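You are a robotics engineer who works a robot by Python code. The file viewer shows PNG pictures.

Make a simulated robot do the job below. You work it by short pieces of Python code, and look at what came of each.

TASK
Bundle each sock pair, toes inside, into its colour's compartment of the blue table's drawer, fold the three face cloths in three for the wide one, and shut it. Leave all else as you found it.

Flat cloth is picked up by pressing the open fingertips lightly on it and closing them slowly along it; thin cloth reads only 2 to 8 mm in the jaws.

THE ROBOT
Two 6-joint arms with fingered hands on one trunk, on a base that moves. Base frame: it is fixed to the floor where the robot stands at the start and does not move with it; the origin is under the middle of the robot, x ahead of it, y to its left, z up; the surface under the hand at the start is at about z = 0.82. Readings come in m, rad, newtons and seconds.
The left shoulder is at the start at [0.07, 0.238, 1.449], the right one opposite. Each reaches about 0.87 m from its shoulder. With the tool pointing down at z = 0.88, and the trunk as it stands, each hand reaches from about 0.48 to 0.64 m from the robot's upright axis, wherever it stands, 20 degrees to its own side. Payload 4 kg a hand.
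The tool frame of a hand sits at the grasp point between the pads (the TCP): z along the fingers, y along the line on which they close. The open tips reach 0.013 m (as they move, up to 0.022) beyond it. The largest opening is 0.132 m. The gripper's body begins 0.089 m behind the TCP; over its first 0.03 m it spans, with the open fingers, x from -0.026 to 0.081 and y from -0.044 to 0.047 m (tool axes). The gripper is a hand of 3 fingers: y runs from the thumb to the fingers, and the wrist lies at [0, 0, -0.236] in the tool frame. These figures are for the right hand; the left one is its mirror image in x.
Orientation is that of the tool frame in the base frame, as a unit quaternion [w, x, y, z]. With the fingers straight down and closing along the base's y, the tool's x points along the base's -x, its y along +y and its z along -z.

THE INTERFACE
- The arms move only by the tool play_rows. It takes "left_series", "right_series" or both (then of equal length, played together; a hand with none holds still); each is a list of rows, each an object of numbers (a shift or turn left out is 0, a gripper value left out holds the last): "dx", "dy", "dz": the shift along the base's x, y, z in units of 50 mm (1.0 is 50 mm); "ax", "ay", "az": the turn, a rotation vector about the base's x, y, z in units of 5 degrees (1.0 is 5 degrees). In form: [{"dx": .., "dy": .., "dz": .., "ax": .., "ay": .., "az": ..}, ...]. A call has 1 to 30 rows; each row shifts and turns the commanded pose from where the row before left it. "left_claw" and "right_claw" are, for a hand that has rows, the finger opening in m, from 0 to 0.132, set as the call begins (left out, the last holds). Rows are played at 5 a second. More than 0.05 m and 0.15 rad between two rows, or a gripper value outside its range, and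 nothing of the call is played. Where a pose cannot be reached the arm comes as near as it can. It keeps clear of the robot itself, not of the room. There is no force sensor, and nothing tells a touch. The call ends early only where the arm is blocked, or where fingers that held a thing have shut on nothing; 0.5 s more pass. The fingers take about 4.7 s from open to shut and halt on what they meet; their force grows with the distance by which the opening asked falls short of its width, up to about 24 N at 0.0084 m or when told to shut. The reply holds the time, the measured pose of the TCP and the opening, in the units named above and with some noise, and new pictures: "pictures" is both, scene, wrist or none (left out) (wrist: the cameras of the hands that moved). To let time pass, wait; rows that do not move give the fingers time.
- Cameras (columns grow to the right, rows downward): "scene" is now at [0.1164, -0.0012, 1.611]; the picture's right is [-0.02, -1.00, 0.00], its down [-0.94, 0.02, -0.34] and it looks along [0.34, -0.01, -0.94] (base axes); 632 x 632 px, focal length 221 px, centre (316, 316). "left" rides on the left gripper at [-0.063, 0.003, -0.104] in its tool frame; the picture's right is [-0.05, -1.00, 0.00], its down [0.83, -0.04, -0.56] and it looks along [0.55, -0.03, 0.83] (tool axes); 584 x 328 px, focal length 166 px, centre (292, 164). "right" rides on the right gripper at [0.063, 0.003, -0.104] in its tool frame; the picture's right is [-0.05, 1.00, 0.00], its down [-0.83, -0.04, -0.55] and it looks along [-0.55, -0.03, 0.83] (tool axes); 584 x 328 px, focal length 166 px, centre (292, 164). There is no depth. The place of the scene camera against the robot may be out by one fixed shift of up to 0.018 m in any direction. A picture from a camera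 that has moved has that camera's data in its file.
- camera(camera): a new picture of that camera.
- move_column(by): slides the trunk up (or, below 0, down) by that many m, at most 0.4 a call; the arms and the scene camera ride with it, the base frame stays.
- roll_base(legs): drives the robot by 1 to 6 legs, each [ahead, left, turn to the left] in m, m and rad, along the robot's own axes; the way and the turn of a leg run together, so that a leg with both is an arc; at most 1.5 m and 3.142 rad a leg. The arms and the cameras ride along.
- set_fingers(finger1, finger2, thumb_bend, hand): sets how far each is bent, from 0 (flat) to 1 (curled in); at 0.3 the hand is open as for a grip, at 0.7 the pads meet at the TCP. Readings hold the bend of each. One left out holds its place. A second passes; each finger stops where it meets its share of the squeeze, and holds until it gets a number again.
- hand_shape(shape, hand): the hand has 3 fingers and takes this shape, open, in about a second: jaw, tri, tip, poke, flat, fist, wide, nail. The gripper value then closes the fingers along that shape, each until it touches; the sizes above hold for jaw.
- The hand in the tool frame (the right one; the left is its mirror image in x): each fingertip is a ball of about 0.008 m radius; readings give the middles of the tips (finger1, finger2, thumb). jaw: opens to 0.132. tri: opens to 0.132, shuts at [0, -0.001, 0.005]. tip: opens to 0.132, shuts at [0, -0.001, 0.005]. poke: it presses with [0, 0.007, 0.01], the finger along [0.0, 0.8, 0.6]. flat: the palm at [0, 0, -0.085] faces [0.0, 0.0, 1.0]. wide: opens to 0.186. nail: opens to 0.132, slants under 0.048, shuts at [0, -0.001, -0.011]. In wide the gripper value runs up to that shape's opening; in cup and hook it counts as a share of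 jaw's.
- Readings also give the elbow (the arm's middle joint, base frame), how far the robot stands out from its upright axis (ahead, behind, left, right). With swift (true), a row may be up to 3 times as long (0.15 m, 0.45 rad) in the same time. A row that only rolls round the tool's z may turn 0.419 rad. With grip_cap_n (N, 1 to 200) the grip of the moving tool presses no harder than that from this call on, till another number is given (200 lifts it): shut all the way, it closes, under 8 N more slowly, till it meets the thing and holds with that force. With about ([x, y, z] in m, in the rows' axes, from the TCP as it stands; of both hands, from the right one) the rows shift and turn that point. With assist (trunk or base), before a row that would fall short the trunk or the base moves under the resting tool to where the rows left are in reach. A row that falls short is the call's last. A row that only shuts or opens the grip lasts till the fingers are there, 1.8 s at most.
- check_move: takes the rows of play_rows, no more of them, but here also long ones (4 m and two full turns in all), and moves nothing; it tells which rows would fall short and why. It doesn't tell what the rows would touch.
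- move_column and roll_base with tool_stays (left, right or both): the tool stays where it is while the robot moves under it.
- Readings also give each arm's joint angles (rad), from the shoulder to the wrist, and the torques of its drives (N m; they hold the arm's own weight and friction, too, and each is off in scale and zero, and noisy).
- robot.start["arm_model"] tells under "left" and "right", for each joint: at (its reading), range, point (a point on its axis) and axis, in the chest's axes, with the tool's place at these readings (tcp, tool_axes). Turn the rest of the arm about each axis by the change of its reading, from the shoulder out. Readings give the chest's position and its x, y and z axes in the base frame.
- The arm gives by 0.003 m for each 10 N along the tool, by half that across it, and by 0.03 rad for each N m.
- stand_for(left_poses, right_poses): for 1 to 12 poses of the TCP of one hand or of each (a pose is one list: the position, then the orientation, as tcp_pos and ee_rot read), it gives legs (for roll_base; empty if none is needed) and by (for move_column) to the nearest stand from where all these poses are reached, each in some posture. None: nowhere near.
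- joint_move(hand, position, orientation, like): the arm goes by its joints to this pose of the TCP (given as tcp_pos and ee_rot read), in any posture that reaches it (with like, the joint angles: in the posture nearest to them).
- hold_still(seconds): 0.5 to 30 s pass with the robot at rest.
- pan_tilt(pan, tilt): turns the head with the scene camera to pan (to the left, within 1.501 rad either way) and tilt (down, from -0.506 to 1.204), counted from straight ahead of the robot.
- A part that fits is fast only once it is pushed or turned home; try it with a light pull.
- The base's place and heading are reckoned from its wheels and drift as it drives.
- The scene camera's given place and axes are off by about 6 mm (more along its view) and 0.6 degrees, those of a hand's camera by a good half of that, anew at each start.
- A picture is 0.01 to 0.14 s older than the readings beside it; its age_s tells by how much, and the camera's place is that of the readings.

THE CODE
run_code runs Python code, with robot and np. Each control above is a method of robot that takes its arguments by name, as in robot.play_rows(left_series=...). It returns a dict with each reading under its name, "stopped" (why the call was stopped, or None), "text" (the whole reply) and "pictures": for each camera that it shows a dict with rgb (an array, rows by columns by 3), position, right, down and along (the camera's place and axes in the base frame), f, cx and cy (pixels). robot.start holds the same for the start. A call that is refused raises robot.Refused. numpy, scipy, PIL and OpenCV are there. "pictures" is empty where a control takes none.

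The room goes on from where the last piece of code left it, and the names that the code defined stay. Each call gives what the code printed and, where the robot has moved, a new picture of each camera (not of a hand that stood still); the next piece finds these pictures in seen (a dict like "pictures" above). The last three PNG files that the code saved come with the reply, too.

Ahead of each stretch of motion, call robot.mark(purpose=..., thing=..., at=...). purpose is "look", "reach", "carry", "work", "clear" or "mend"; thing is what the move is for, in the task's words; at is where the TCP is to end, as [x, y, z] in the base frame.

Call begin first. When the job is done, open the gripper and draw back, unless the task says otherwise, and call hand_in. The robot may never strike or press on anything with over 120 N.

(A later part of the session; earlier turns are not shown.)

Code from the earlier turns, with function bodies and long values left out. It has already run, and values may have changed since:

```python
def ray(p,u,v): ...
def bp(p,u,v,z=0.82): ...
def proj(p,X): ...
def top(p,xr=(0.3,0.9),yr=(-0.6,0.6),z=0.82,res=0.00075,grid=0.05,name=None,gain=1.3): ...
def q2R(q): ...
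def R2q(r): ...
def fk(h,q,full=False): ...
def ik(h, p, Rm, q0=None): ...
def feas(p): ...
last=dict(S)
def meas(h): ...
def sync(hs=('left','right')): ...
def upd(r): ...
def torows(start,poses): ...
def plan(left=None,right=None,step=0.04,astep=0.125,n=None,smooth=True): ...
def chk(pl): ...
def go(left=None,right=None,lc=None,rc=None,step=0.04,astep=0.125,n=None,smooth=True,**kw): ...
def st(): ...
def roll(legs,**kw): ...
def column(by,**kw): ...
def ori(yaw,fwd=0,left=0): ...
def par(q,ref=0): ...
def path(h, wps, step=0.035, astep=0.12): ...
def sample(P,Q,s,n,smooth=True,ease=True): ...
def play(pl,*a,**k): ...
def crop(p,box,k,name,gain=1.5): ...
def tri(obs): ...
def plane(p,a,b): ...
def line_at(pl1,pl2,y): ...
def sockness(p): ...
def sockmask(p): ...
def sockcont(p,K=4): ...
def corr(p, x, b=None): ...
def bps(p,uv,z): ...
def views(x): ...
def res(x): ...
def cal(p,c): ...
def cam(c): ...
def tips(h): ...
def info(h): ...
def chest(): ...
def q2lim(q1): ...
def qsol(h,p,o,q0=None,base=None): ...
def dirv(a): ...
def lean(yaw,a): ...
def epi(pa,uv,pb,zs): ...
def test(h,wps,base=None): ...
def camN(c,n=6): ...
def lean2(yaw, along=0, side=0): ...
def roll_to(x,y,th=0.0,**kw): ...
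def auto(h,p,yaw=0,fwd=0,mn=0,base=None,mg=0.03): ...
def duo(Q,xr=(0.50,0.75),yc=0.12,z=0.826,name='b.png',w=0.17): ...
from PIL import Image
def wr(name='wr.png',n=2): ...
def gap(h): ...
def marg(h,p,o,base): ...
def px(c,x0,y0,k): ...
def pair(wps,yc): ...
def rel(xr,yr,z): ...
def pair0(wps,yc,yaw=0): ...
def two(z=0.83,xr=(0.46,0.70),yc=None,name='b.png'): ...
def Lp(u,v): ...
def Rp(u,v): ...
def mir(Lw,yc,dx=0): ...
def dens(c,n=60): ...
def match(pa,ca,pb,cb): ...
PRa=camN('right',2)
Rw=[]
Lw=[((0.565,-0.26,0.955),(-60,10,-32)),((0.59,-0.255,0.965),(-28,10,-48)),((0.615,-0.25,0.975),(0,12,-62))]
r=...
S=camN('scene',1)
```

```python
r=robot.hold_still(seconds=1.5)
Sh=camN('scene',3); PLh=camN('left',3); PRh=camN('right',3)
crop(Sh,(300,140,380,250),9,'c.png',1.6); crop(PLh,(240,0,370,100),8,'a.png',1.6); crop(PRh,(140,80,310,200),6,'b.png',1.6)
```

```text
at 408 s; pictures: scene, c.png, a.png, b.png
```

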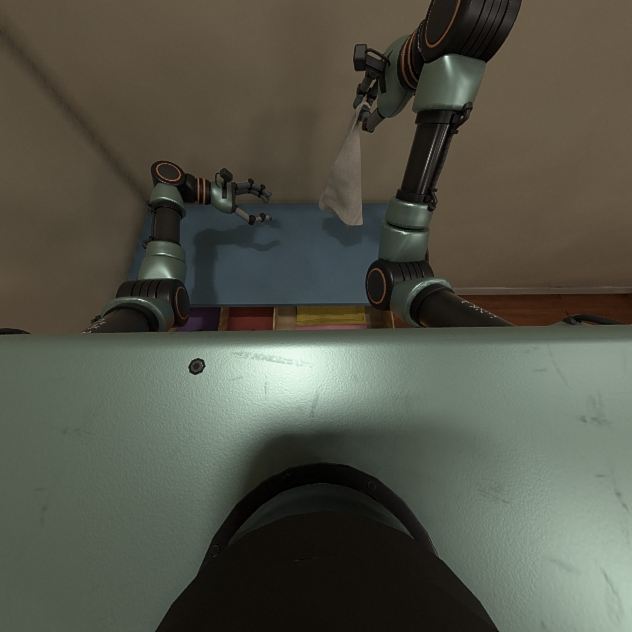

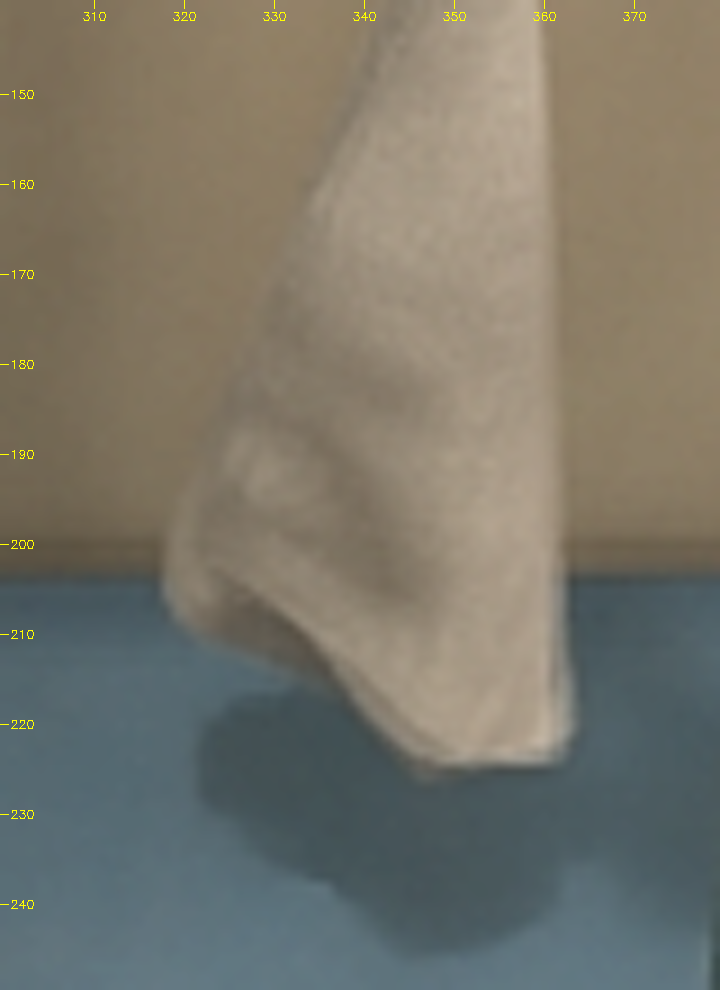

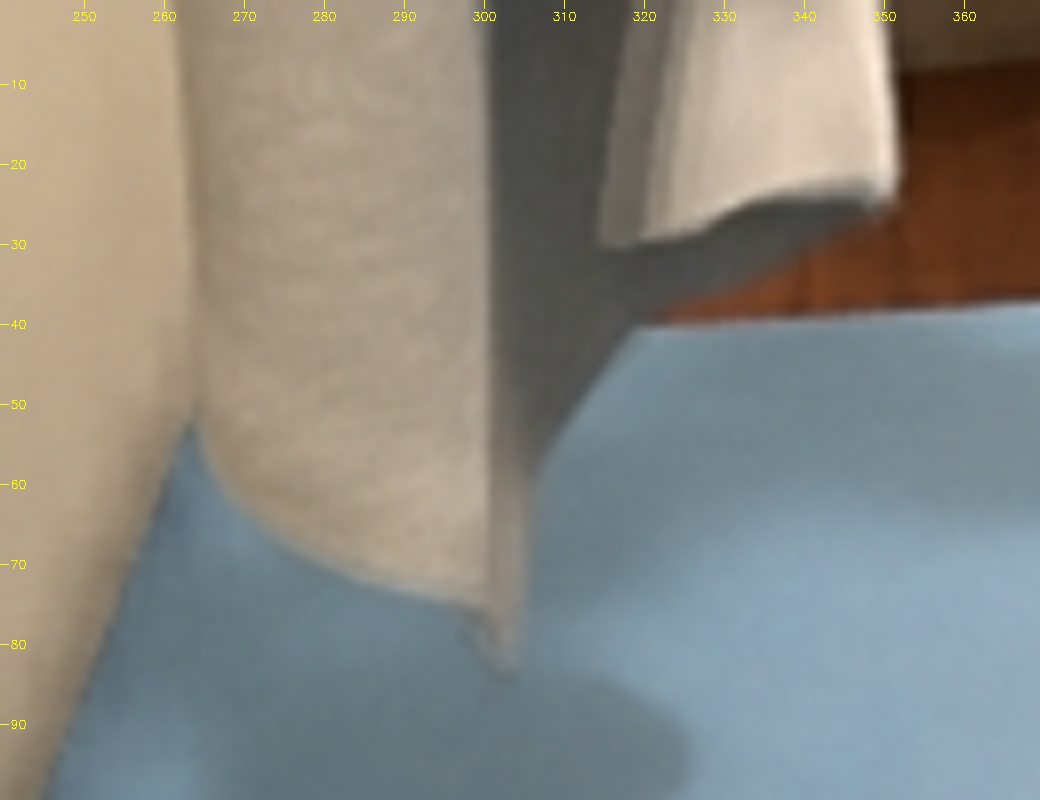

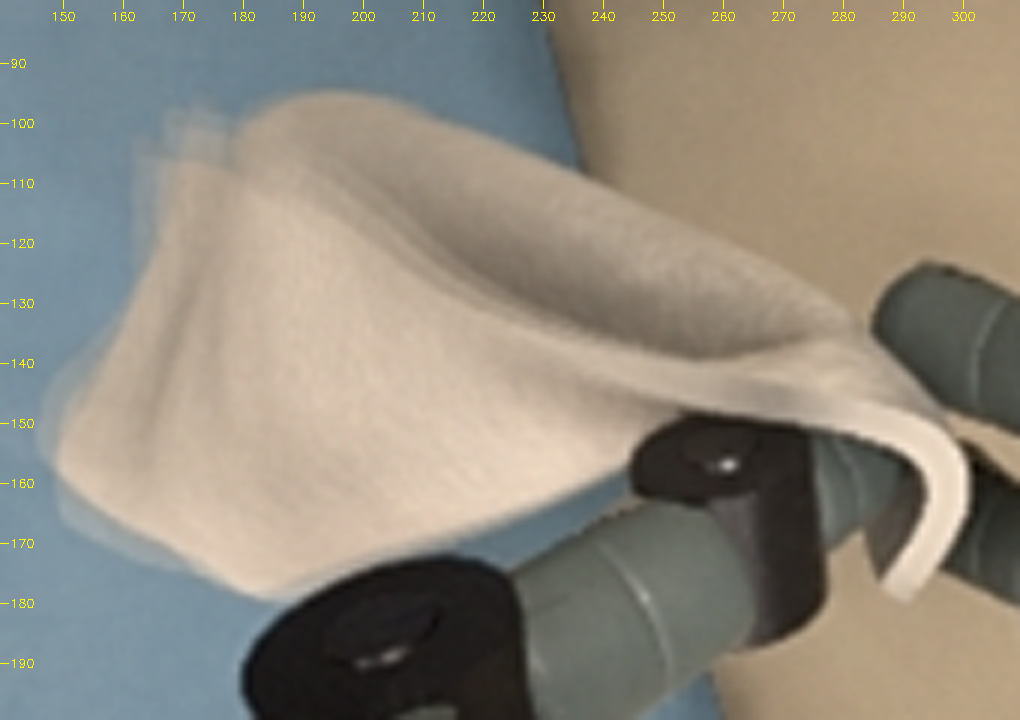

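```python
r=robot.hold_still(seconds=8)
ims=[cam('left') for i in range(6)]
row=np.hstack([np.clip(p['rgb'][0:100,250:360]*1.5,0,255) for p in ims]).astype(np.uint8)
Image.fromarray(row).resize((row.shape[1]*2,200),Image.LANCZOS).save('seq.png')
print([np.round(np.abs(ims[i]['rgb'][0:100,250:360].astype(float)-ims[0]['rgb'][0:100,250:360]).mean(),1) for i in range(6)])
Sh=camN('scene',3); PLh=camN('left',3); PRh=camN('right',3)
crop(PLh,(240,0,370,100),8,'a.png',1.6); crop(PRh,(140,80,310,200),6,'b.png',1.6)
```

```text
[np.float64(0.0), np.float64(2.9), np.float64(2.7), np.float64(1.9), np.float64(3.2), np.float64(2.1)]
at 419 s; pictures: scene, seq.png, a.png, b.png
```

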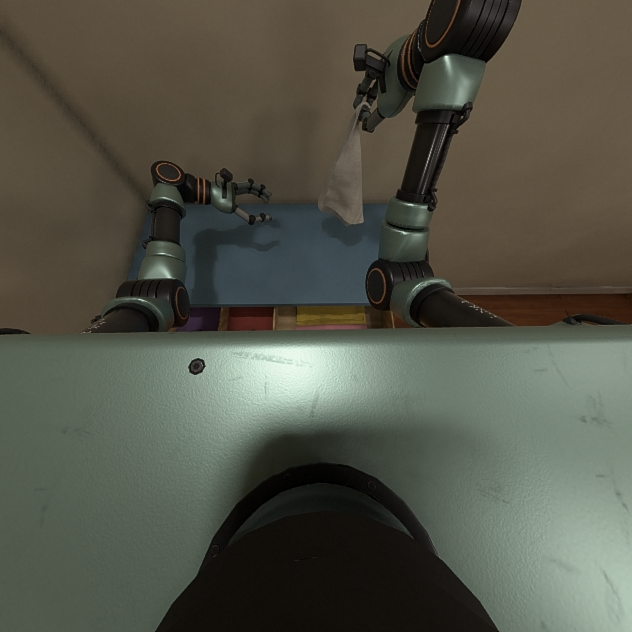

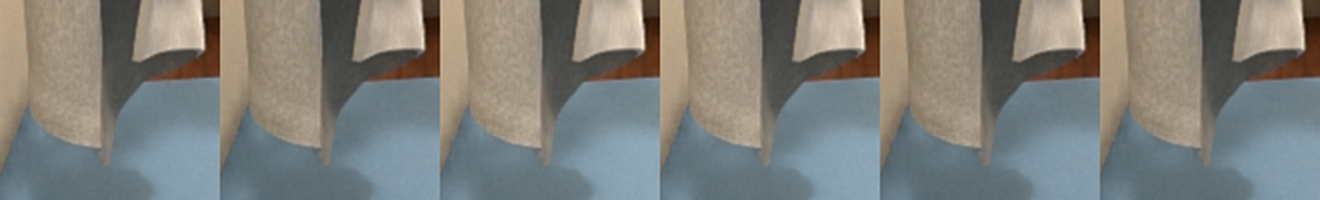

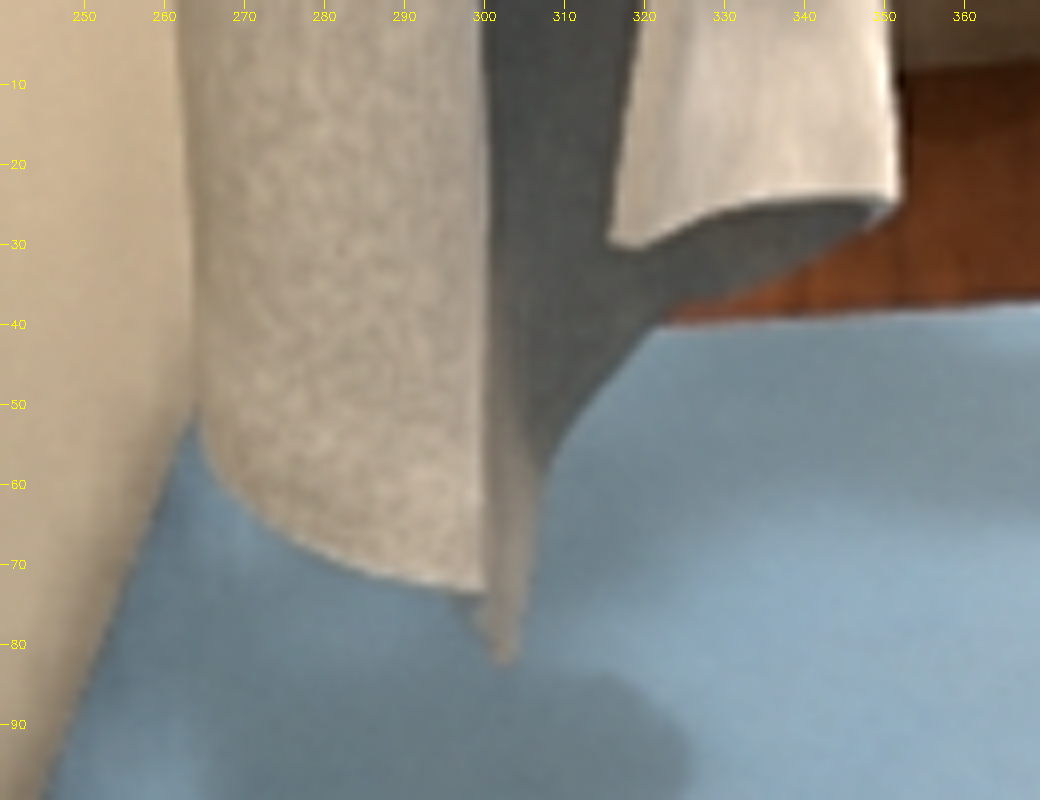

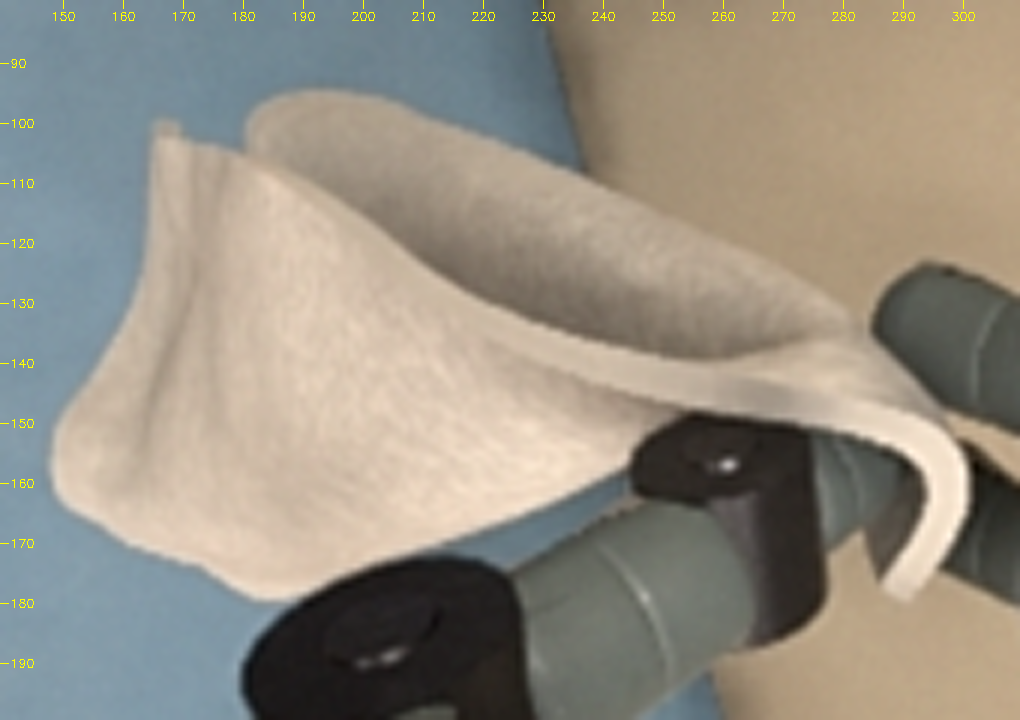

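```python
crop(Sh,(300,140,380,250),9,'c.png',1.6)
print('FL corner',tri([(PLh,317,30),(PRh,167,100)]))
for uv in [(322,203),(321,203),(323,202)]: print(tri([(PLh,317,30),(Sh,*uv)]))
print('far-left fold bottom',tri([(PLh,299,73),(PRh,183,99)]),tri([(PLh,290,72),(Sh,319,208)]),tri([(PLh,285,70),(PRh,192,94.5)]))
print('near panel right',tri([(PLh,351,25),(PRh,148,155)]),tri([(PLh,351,25),(Sh,347,224)]))
print('bottom tip',tri([(PLh,302.5,82),(Sh,347,222)]))
print(meas('right')[0],np.round(tips('right'),3))
```

```text
FL corner (array([ 0.6284, -0.1615,  0.9897]), [[1.7, 0.2], [2.6, -0.2]])
(array([ 0.6305, -0.1658,  0.9881]), [[0.1, 0.1], [0.1, -0.6]])
(array([ 0.6303, -0.1631,  0.9892]), [[0.1, 0.2], [0.2, -0.8]])
(array([ 0.6308, -0.168 ,  0.9875]), [[-0.1, -0.1], [-0.1, 0.5]])
far-left fold bottom (array([ 0.6542, -0.1544,  0.9447]), [[-0.2, -0.0], [-0.3, 0.1]]) (array([ 0.6671, -0.1606,  0.942 ]), [[0.4, 0.5], [0.6, -2.3]]) (array([ 0.6706, -0.1494,  0.9525]), [[0.8, 0.1], [1.2, -0.2]])
near panel right (array([ 0.5836, -0.2302,  0.9644]), [[1.7, -0.0], [2.0, -0.3]]) (array([ 0.584 , -0.2402,  0.9596]), [[0.4, 0.7], [0.7, -1.9]])
bottom tip (array([ 0.6649, -0.2541,  0.8632]), [[-0.5, -0.7], [-0.9, 2.2]])
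[ 0.6561 -0.2381  1.1998] [[ 0.663 -0.226  1.202]
 [ 0.666 -0.249  1.195]
 [ 0.654 -0.236  1.193]]
at 419 s; pictures: c.png
```

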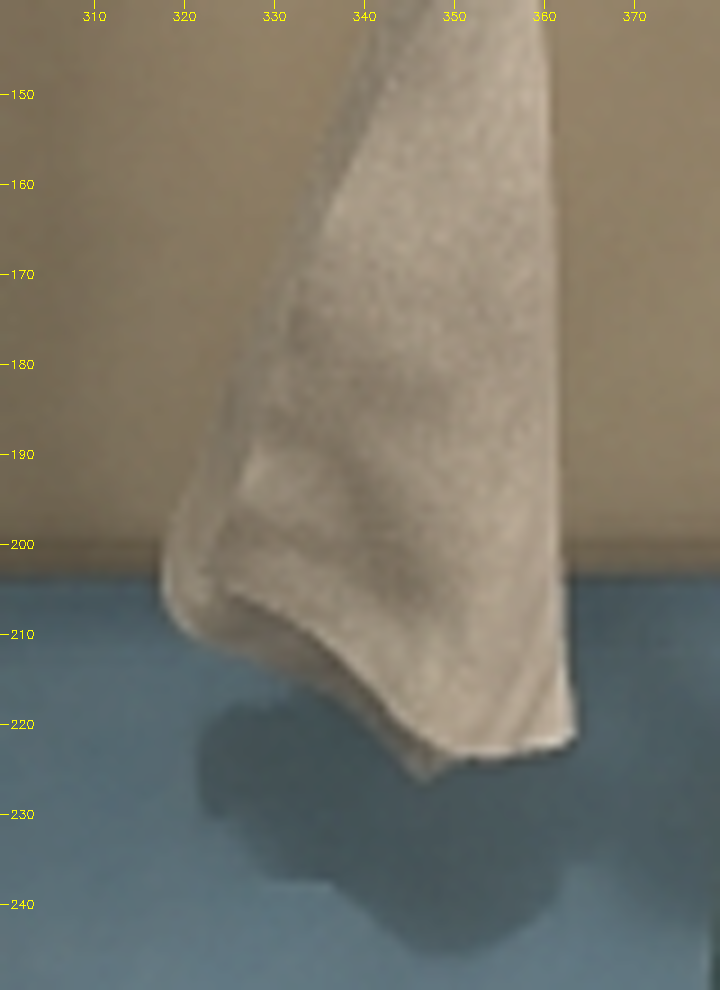

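```python
robot.mark(purpose='reach',thing='white face cloth, the hanging neighbouring corner',at=[0.620,-0.176,1.005])
oL=(0,0,-68); zL=ori(*oL).apply([0,0,1]); print(np.round(ori(*oL).as_matrix(),3))
pG=np.array([0.620,-0.176,1.005])
Lw=[(pG-0.10*zL+[0.004,0,-0.025],(0,5,-66)),(pG-0.035*zL,oL)]
for p,o in Lw+[(pG,oL)]: print(np.round(p,3),marg('left',p,o,None))
r=go(left=Lw,lc=0.03,step=0.028)
print(r['stopped'],gap('right')); st(); print(np.round(tips('left'),4))
Sh=camN('scene',3); PLh=camN('left',3); PRh=camN('right',3)
crop(Sh,(270,140,380,250),9,'c.png',1.6); crop(PLh,(200,40,400,230),5,'a.png',1.6); crop(PRh,(110,30,310,200),5,'b.png',1.6)
```

```text
[[-0.     1.     0.   ]
 [ 0.375  0.    -0.927]
 [-0.927 -0.    -0.375]]
[ 0.624 -0.083  1.017] (0.324, 1.11, -1.6, 0.0)
[ 0.62  -0.144  1.018] (0.217, 1.0, -1.59, 0.0)
[ 0.62  -0.176  1.005] (0.157, 0.94, -1.54, 0.0)
None [0.0108 0.0114]
left tcp [ 0.6198 -0.1452  1.0188] err mm [-0.2 -1.7  0.7] rot err 0.003 w 0.0312 q [0.691, -0.058, 0.0, 1.04, 1.138, -1.595, 0.159]
right tcp [ 0.656  -0.2397  1.1998] err mm [-0.1 -1.6  0. ] rot err 0.003 w 0.0 q [0.737, -0.251, 0.0, 1.868, 0.044, -1.808, 0.126]
base [0.0019, -0.1316, -0.006] chest [0.0058, -0.1313, 1.3162] t 421.1
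[[ 0.6427 -0.1542  1.0283]
 [ 0.6428 -0.1453  1.0059]
 [ 0.597  -0.1496  1.0171]]
at 421 s; pictures: scene, left, c.png, a.png, b.png
```

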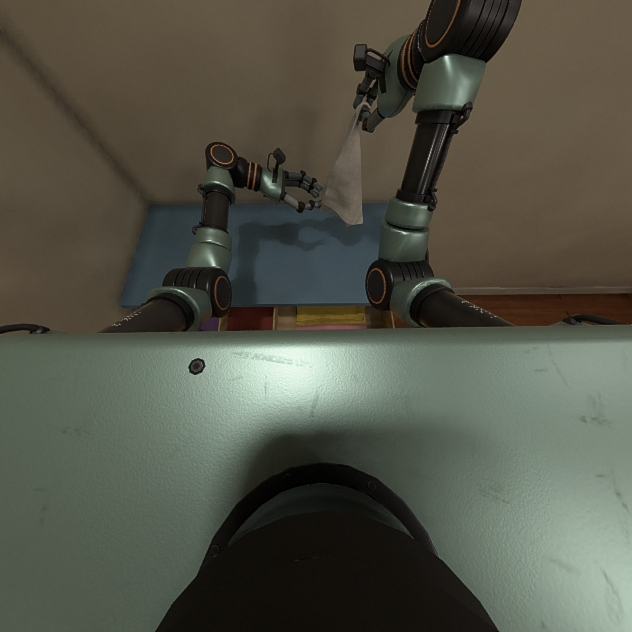

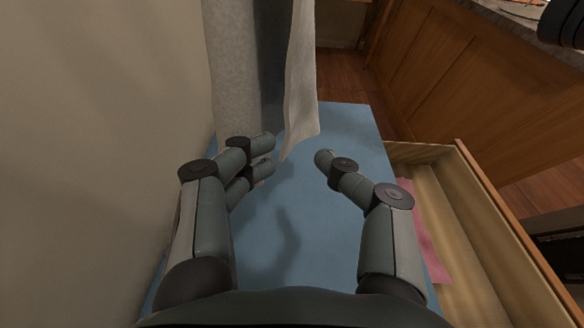

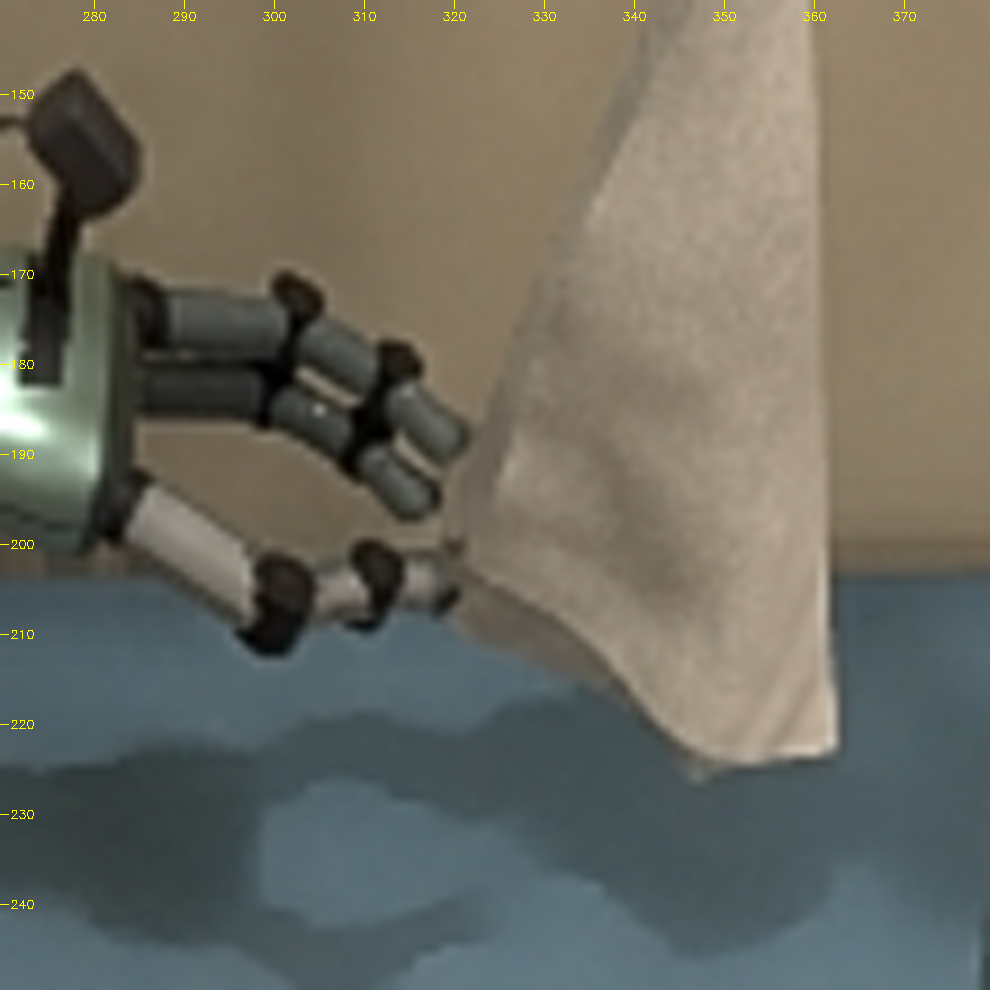

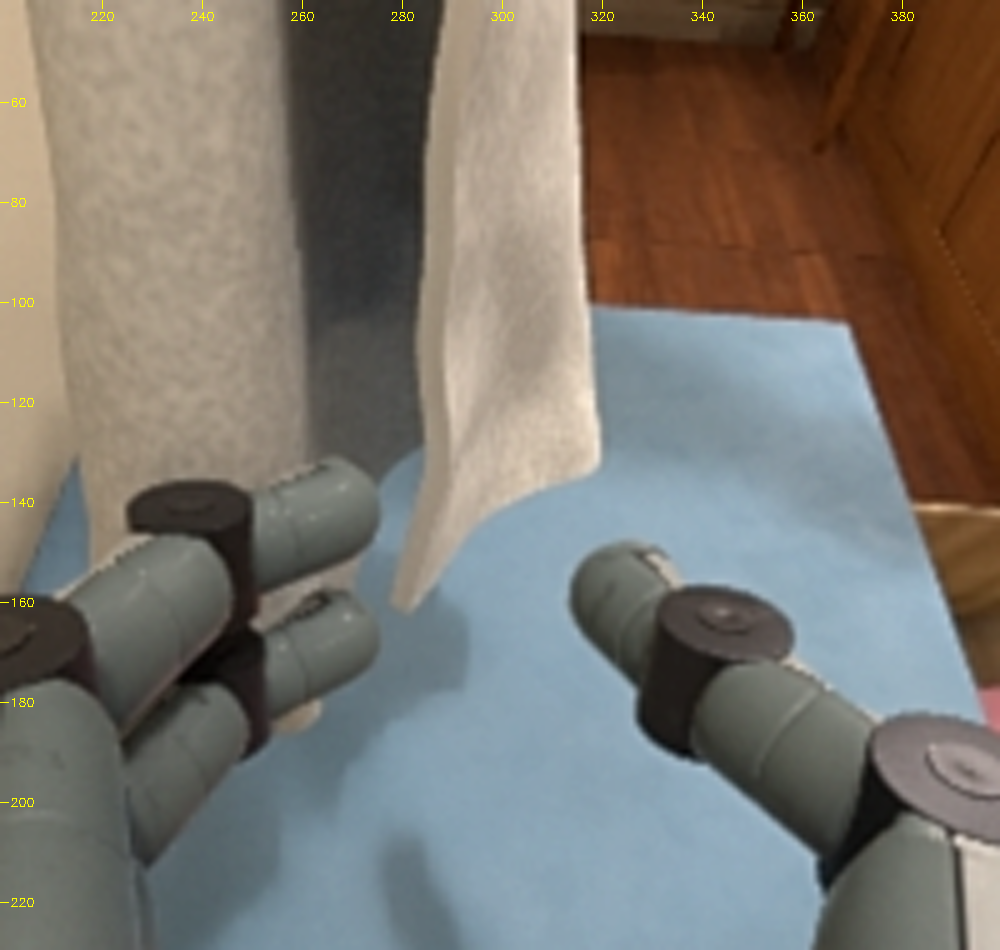

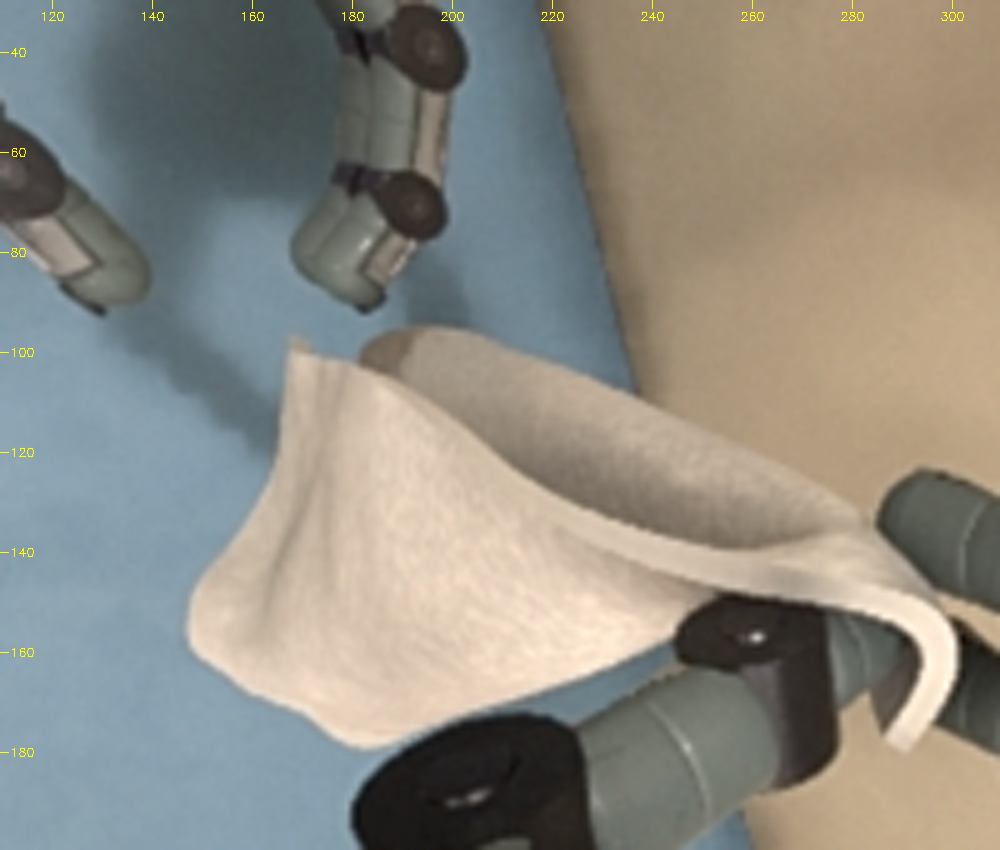

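```python
print('corner',tri([(PLh,280,161.5),(PRh,169,97.5)]),tri([(PLh,280,161.5),(Sh,321,202.5)]))
match(PLh,[(284,145),(287,128),(285.5,100),(287,70)],PRh,[(169,97.5),(173,101.5),(182,103),(195,110),(210,122),(225,133),(245,141)])
print('bottom edge'); match(PLh,[(288,152),(296,143),(306,138)],PRh,[(167,98),(166,112),(163,124),(156,137),(148,150)])
```

```text
corner (array([ 0.6318, -0.1596,  0.9925]), [[1.0, 0.2], [3.0, 0.0]]) (array([ 0.633 , -0.1639,  0.9865]), [[0.0, 0.1], [0.3, -0.3]])
(284, 145) [173.9 101.6] [ 0.6295 -0.1675  1.0075] 0.1
(287, 128) [174.5 101.7] [ 0.6273 -0.1705  1.0253] 0.2
(285.5, 100) [181.  102.8] [ 0.6293 -0.1757  1.0476] 0.1
(287, 70) [184.7 104.5] [ 0.6288 -0.1806  1.0663] 0.1
bottom edge
(288, 152) [167.  98.] [ 0.6253 -0.162   1.0046] 1.8
(296, 143) [166.1 110.5] [ 0.6184 -0.1766  1.0007] 0.0
(306, 138) [160.8 128.1] [ 0.6066 -0.1972  0.9865] 0.1
at 421 s; pictures: none, as the robot has not moved
```

```python
pG=np.array([0.621,-0.178,1.009])
r=go(left=[(pG,oL)],n=5)
PLa=camN('left',1); crop(PLa,(200,40,400,230),5,'a.png',1.6)
PRa=camN('right',1); crop(PRa,(110,30,310,200),5,'b.png',1.6)
print(np.round(tips('left'),4))
```

```text
[[ 0.6439 -0.1885  1.0187]
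 [ 0.644  -0.1796  0.9963]
 [ 0.5982 -0.1839  1.0075]]
at 425 s; pictures: scene, left, a.png, b.png
```

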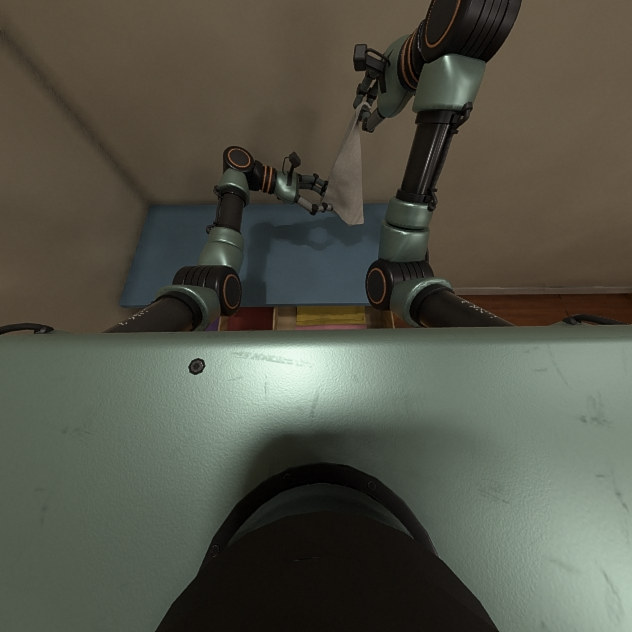

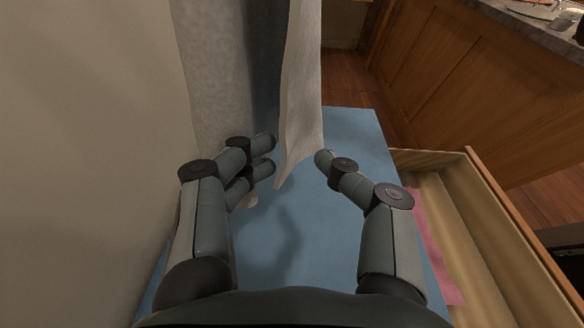

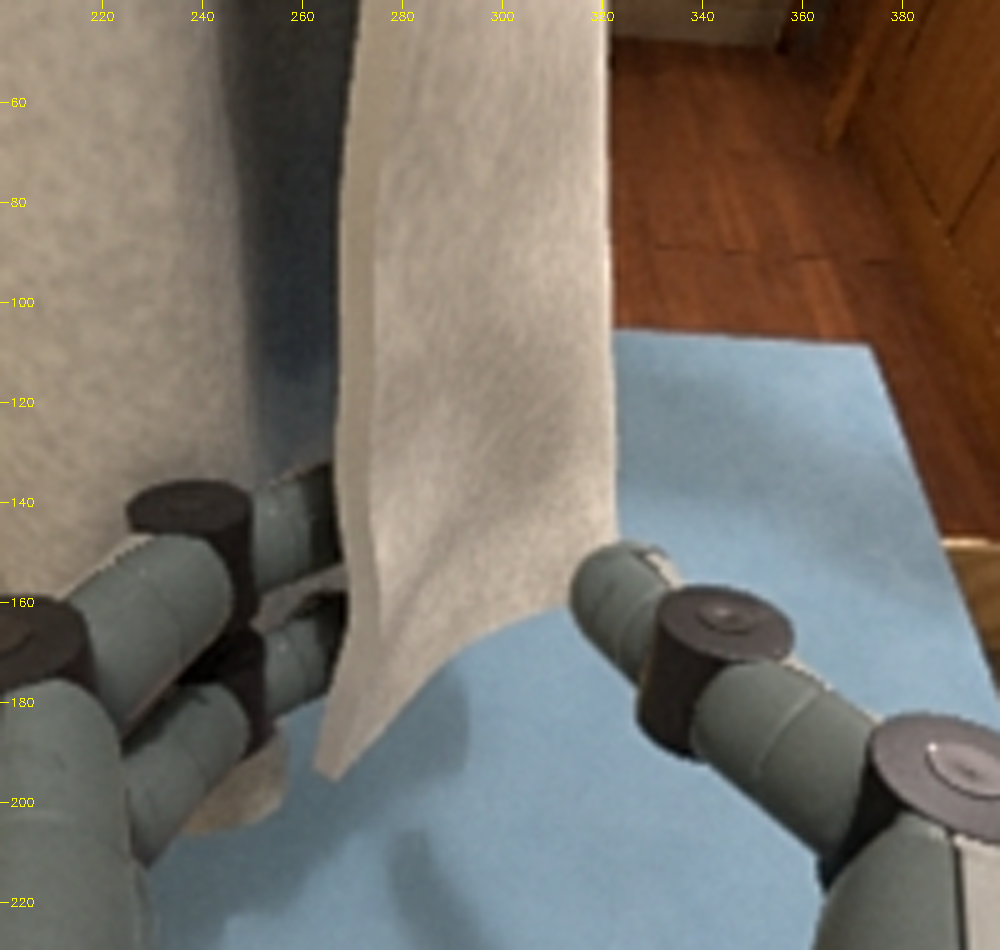

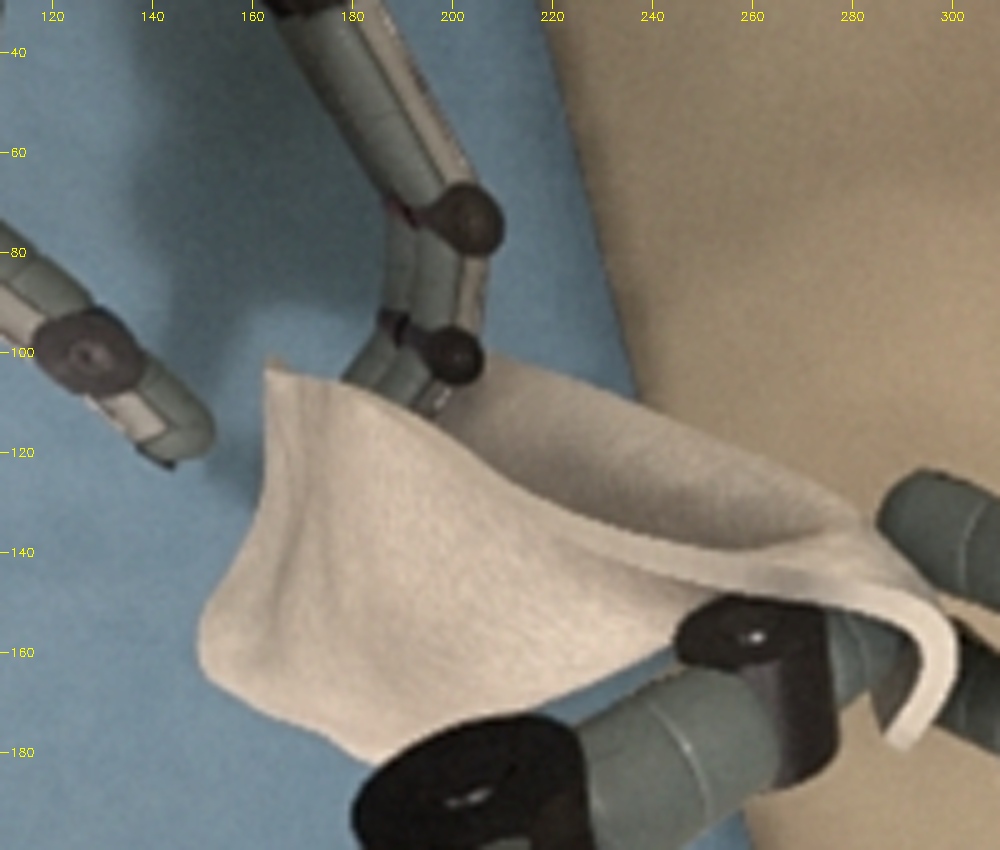

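```python
r=go(left=[(pG+[0.002,-0.002,0.0],oL)],lc=0,n=7,smooth=False)
print(r['stopped'],gap('left'),gap('right')); st(); print(np.round(tips('left'),4))
PLa=camN('left',2); crop(PLa,(200,40,400,230),5,'a.png',1.6)
PRa=camN('right',2); crop(PRa,(110,30,310,200),5,'b.png',1.6)
```

```text
None [0.0118 0.0123] [0.0108 0.0114]
left tcp [ 0.6225 -0.1815  1.0088] err mm [-0.5 -1.5 -0.2] rot err 0.003 w 0.0 q [0.71, -0.126, 0.0, 0.969, 1.084, -1.538, 0.127]
right tcp [ 0.6561 -0.24    1.1997] err mm [ 0.  -1.9 -0.1] rot err 0.003 w 0.0 q [0.737, -0.251, 0.0, 1.866, 0.044, -1.808, 0.126]
base [0.0019, -0.1316, -0.006] chest [0.0058, -0.1315, 1.3162] t 429.0
[[ 0.6271 -0.1905  1.0175]
 [ 0.6276 -0.1828  0.9953]
 [ 0.6153 -0.1861  1.007 ]]
at 431 s; pictures: scene, left, a.png, b.png
```

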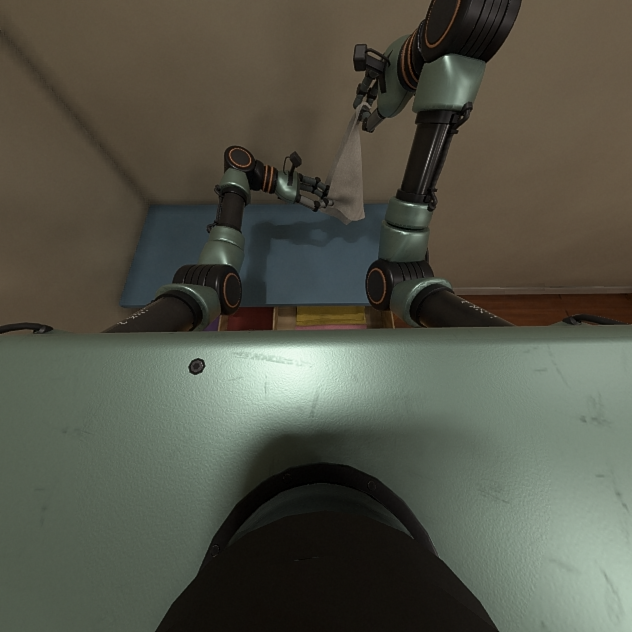

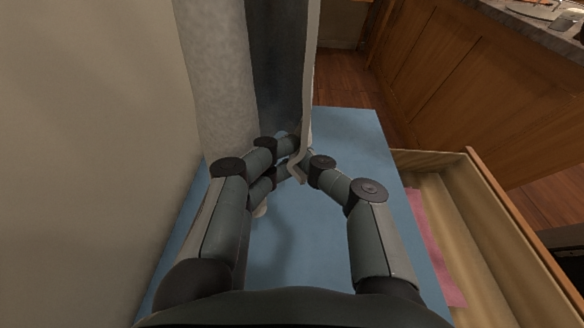

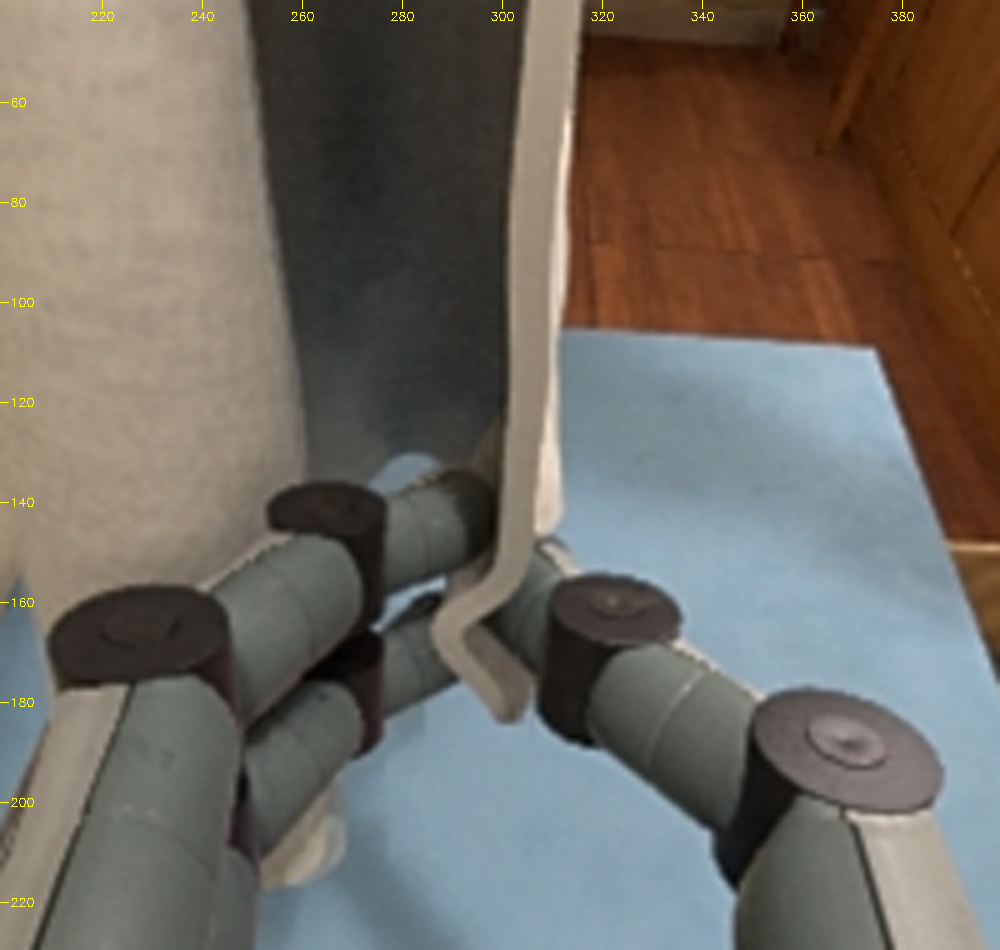

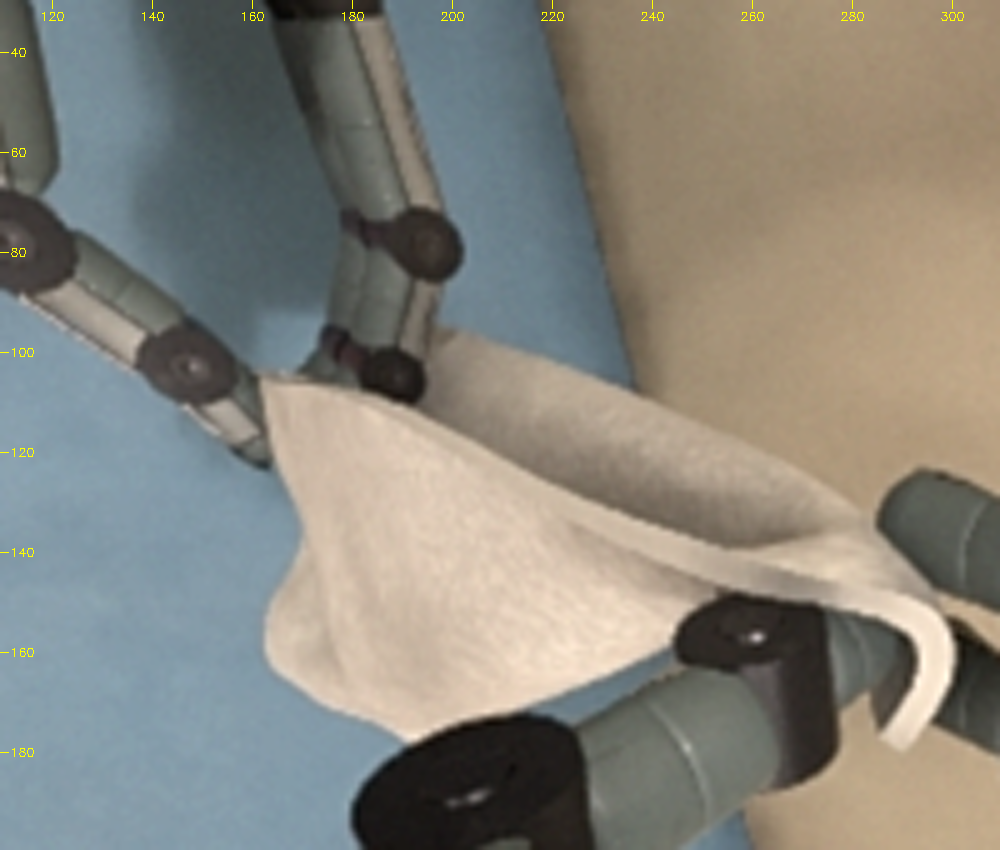

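```python
robot.mark(purpose='work',thing='white face cloth: spread it between both hands',at=[0.642,-0.026,1.13])
Lw=[((0.628,-0.120,1.016),(0,10,-54)),((0.636,-0.058,1.058),(0,23,-37)),((0.645,-0.027,1.13),(0,36,-19))]
Rw=[((0.653,-0.238,1.18),(0,42,19)),((0.649,-0.238,1.156),(0,39,19)),((0.645,-0.239,1.13),(0,36,19))]
for (p,o),(p2,o2) in zip(Lw,Rw): print(marg('left',p,o,None),marg('right',p2,o2,None),np.linalg.norm(np.array(p)-p2).round(3))
pl=plan(left=Lw,right=Rw,step=0.02)
print([np.linalg.norm(a[0]-b_[0]).round(3) for a,b_ in zip(pl['left'],pl['right'])])
```

```text
(0.176, 1.28, -1.6, 0.0) (0.037, 1.84, -1.8, 0.0) 0.204
(0.176, 1.6, -1.7, 0.0) (0.039, 1.83, -1.8, 0.0) 0.205
(0.041, 1.81, -1.8, 0.0) (0.041, 1.8, -1.8, 0.0) 0.212
[np.float64(0.201), np.float64(0.2), np.float64(0.201), np.float64(0.201), np.float64(0.199), np.float64(0.2), np.float64(0.202), np.float64(0.203), np.float64(0.202), np.float64(0.203), np.float64(0.208), np.float64(0.212)]
at 431 s; pictures: none, as the robot has not moved
```

```python
r=play(pl)
print(r['stopped'],gap('left'),gap('right')); st()
PL,PR=wr(n=1)
S=camN('scene',1); crop(S,(220,90,420,300),4,'c.png',1.4)
```

```text
None [0.0118 0.0123] [0.0108 0.0114]
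left tcp [ 0.6443 -0.0279  1.1305] err mm [-0.7 -0.9  0.5] rot err 0.003 w 0.0 q [0.642, -0.222, 0.0, 1.829, 0.087, -1.815, 0.129]
right tcp [ 0.6445 -0.24    1.1313] err mm [-0.5 -1.   1.3] rot err 0.006 w 0.0 q [0.646, -0.218, 0.0, 1.822, 0.101, -1.81, 0.124]
base [0.0019, -0.1316, -0.006] chest [0.0056, -0.1316, 1.3162] t 434.1
at 437 s; pictures: scene, right, left, wr.png, c.png
```

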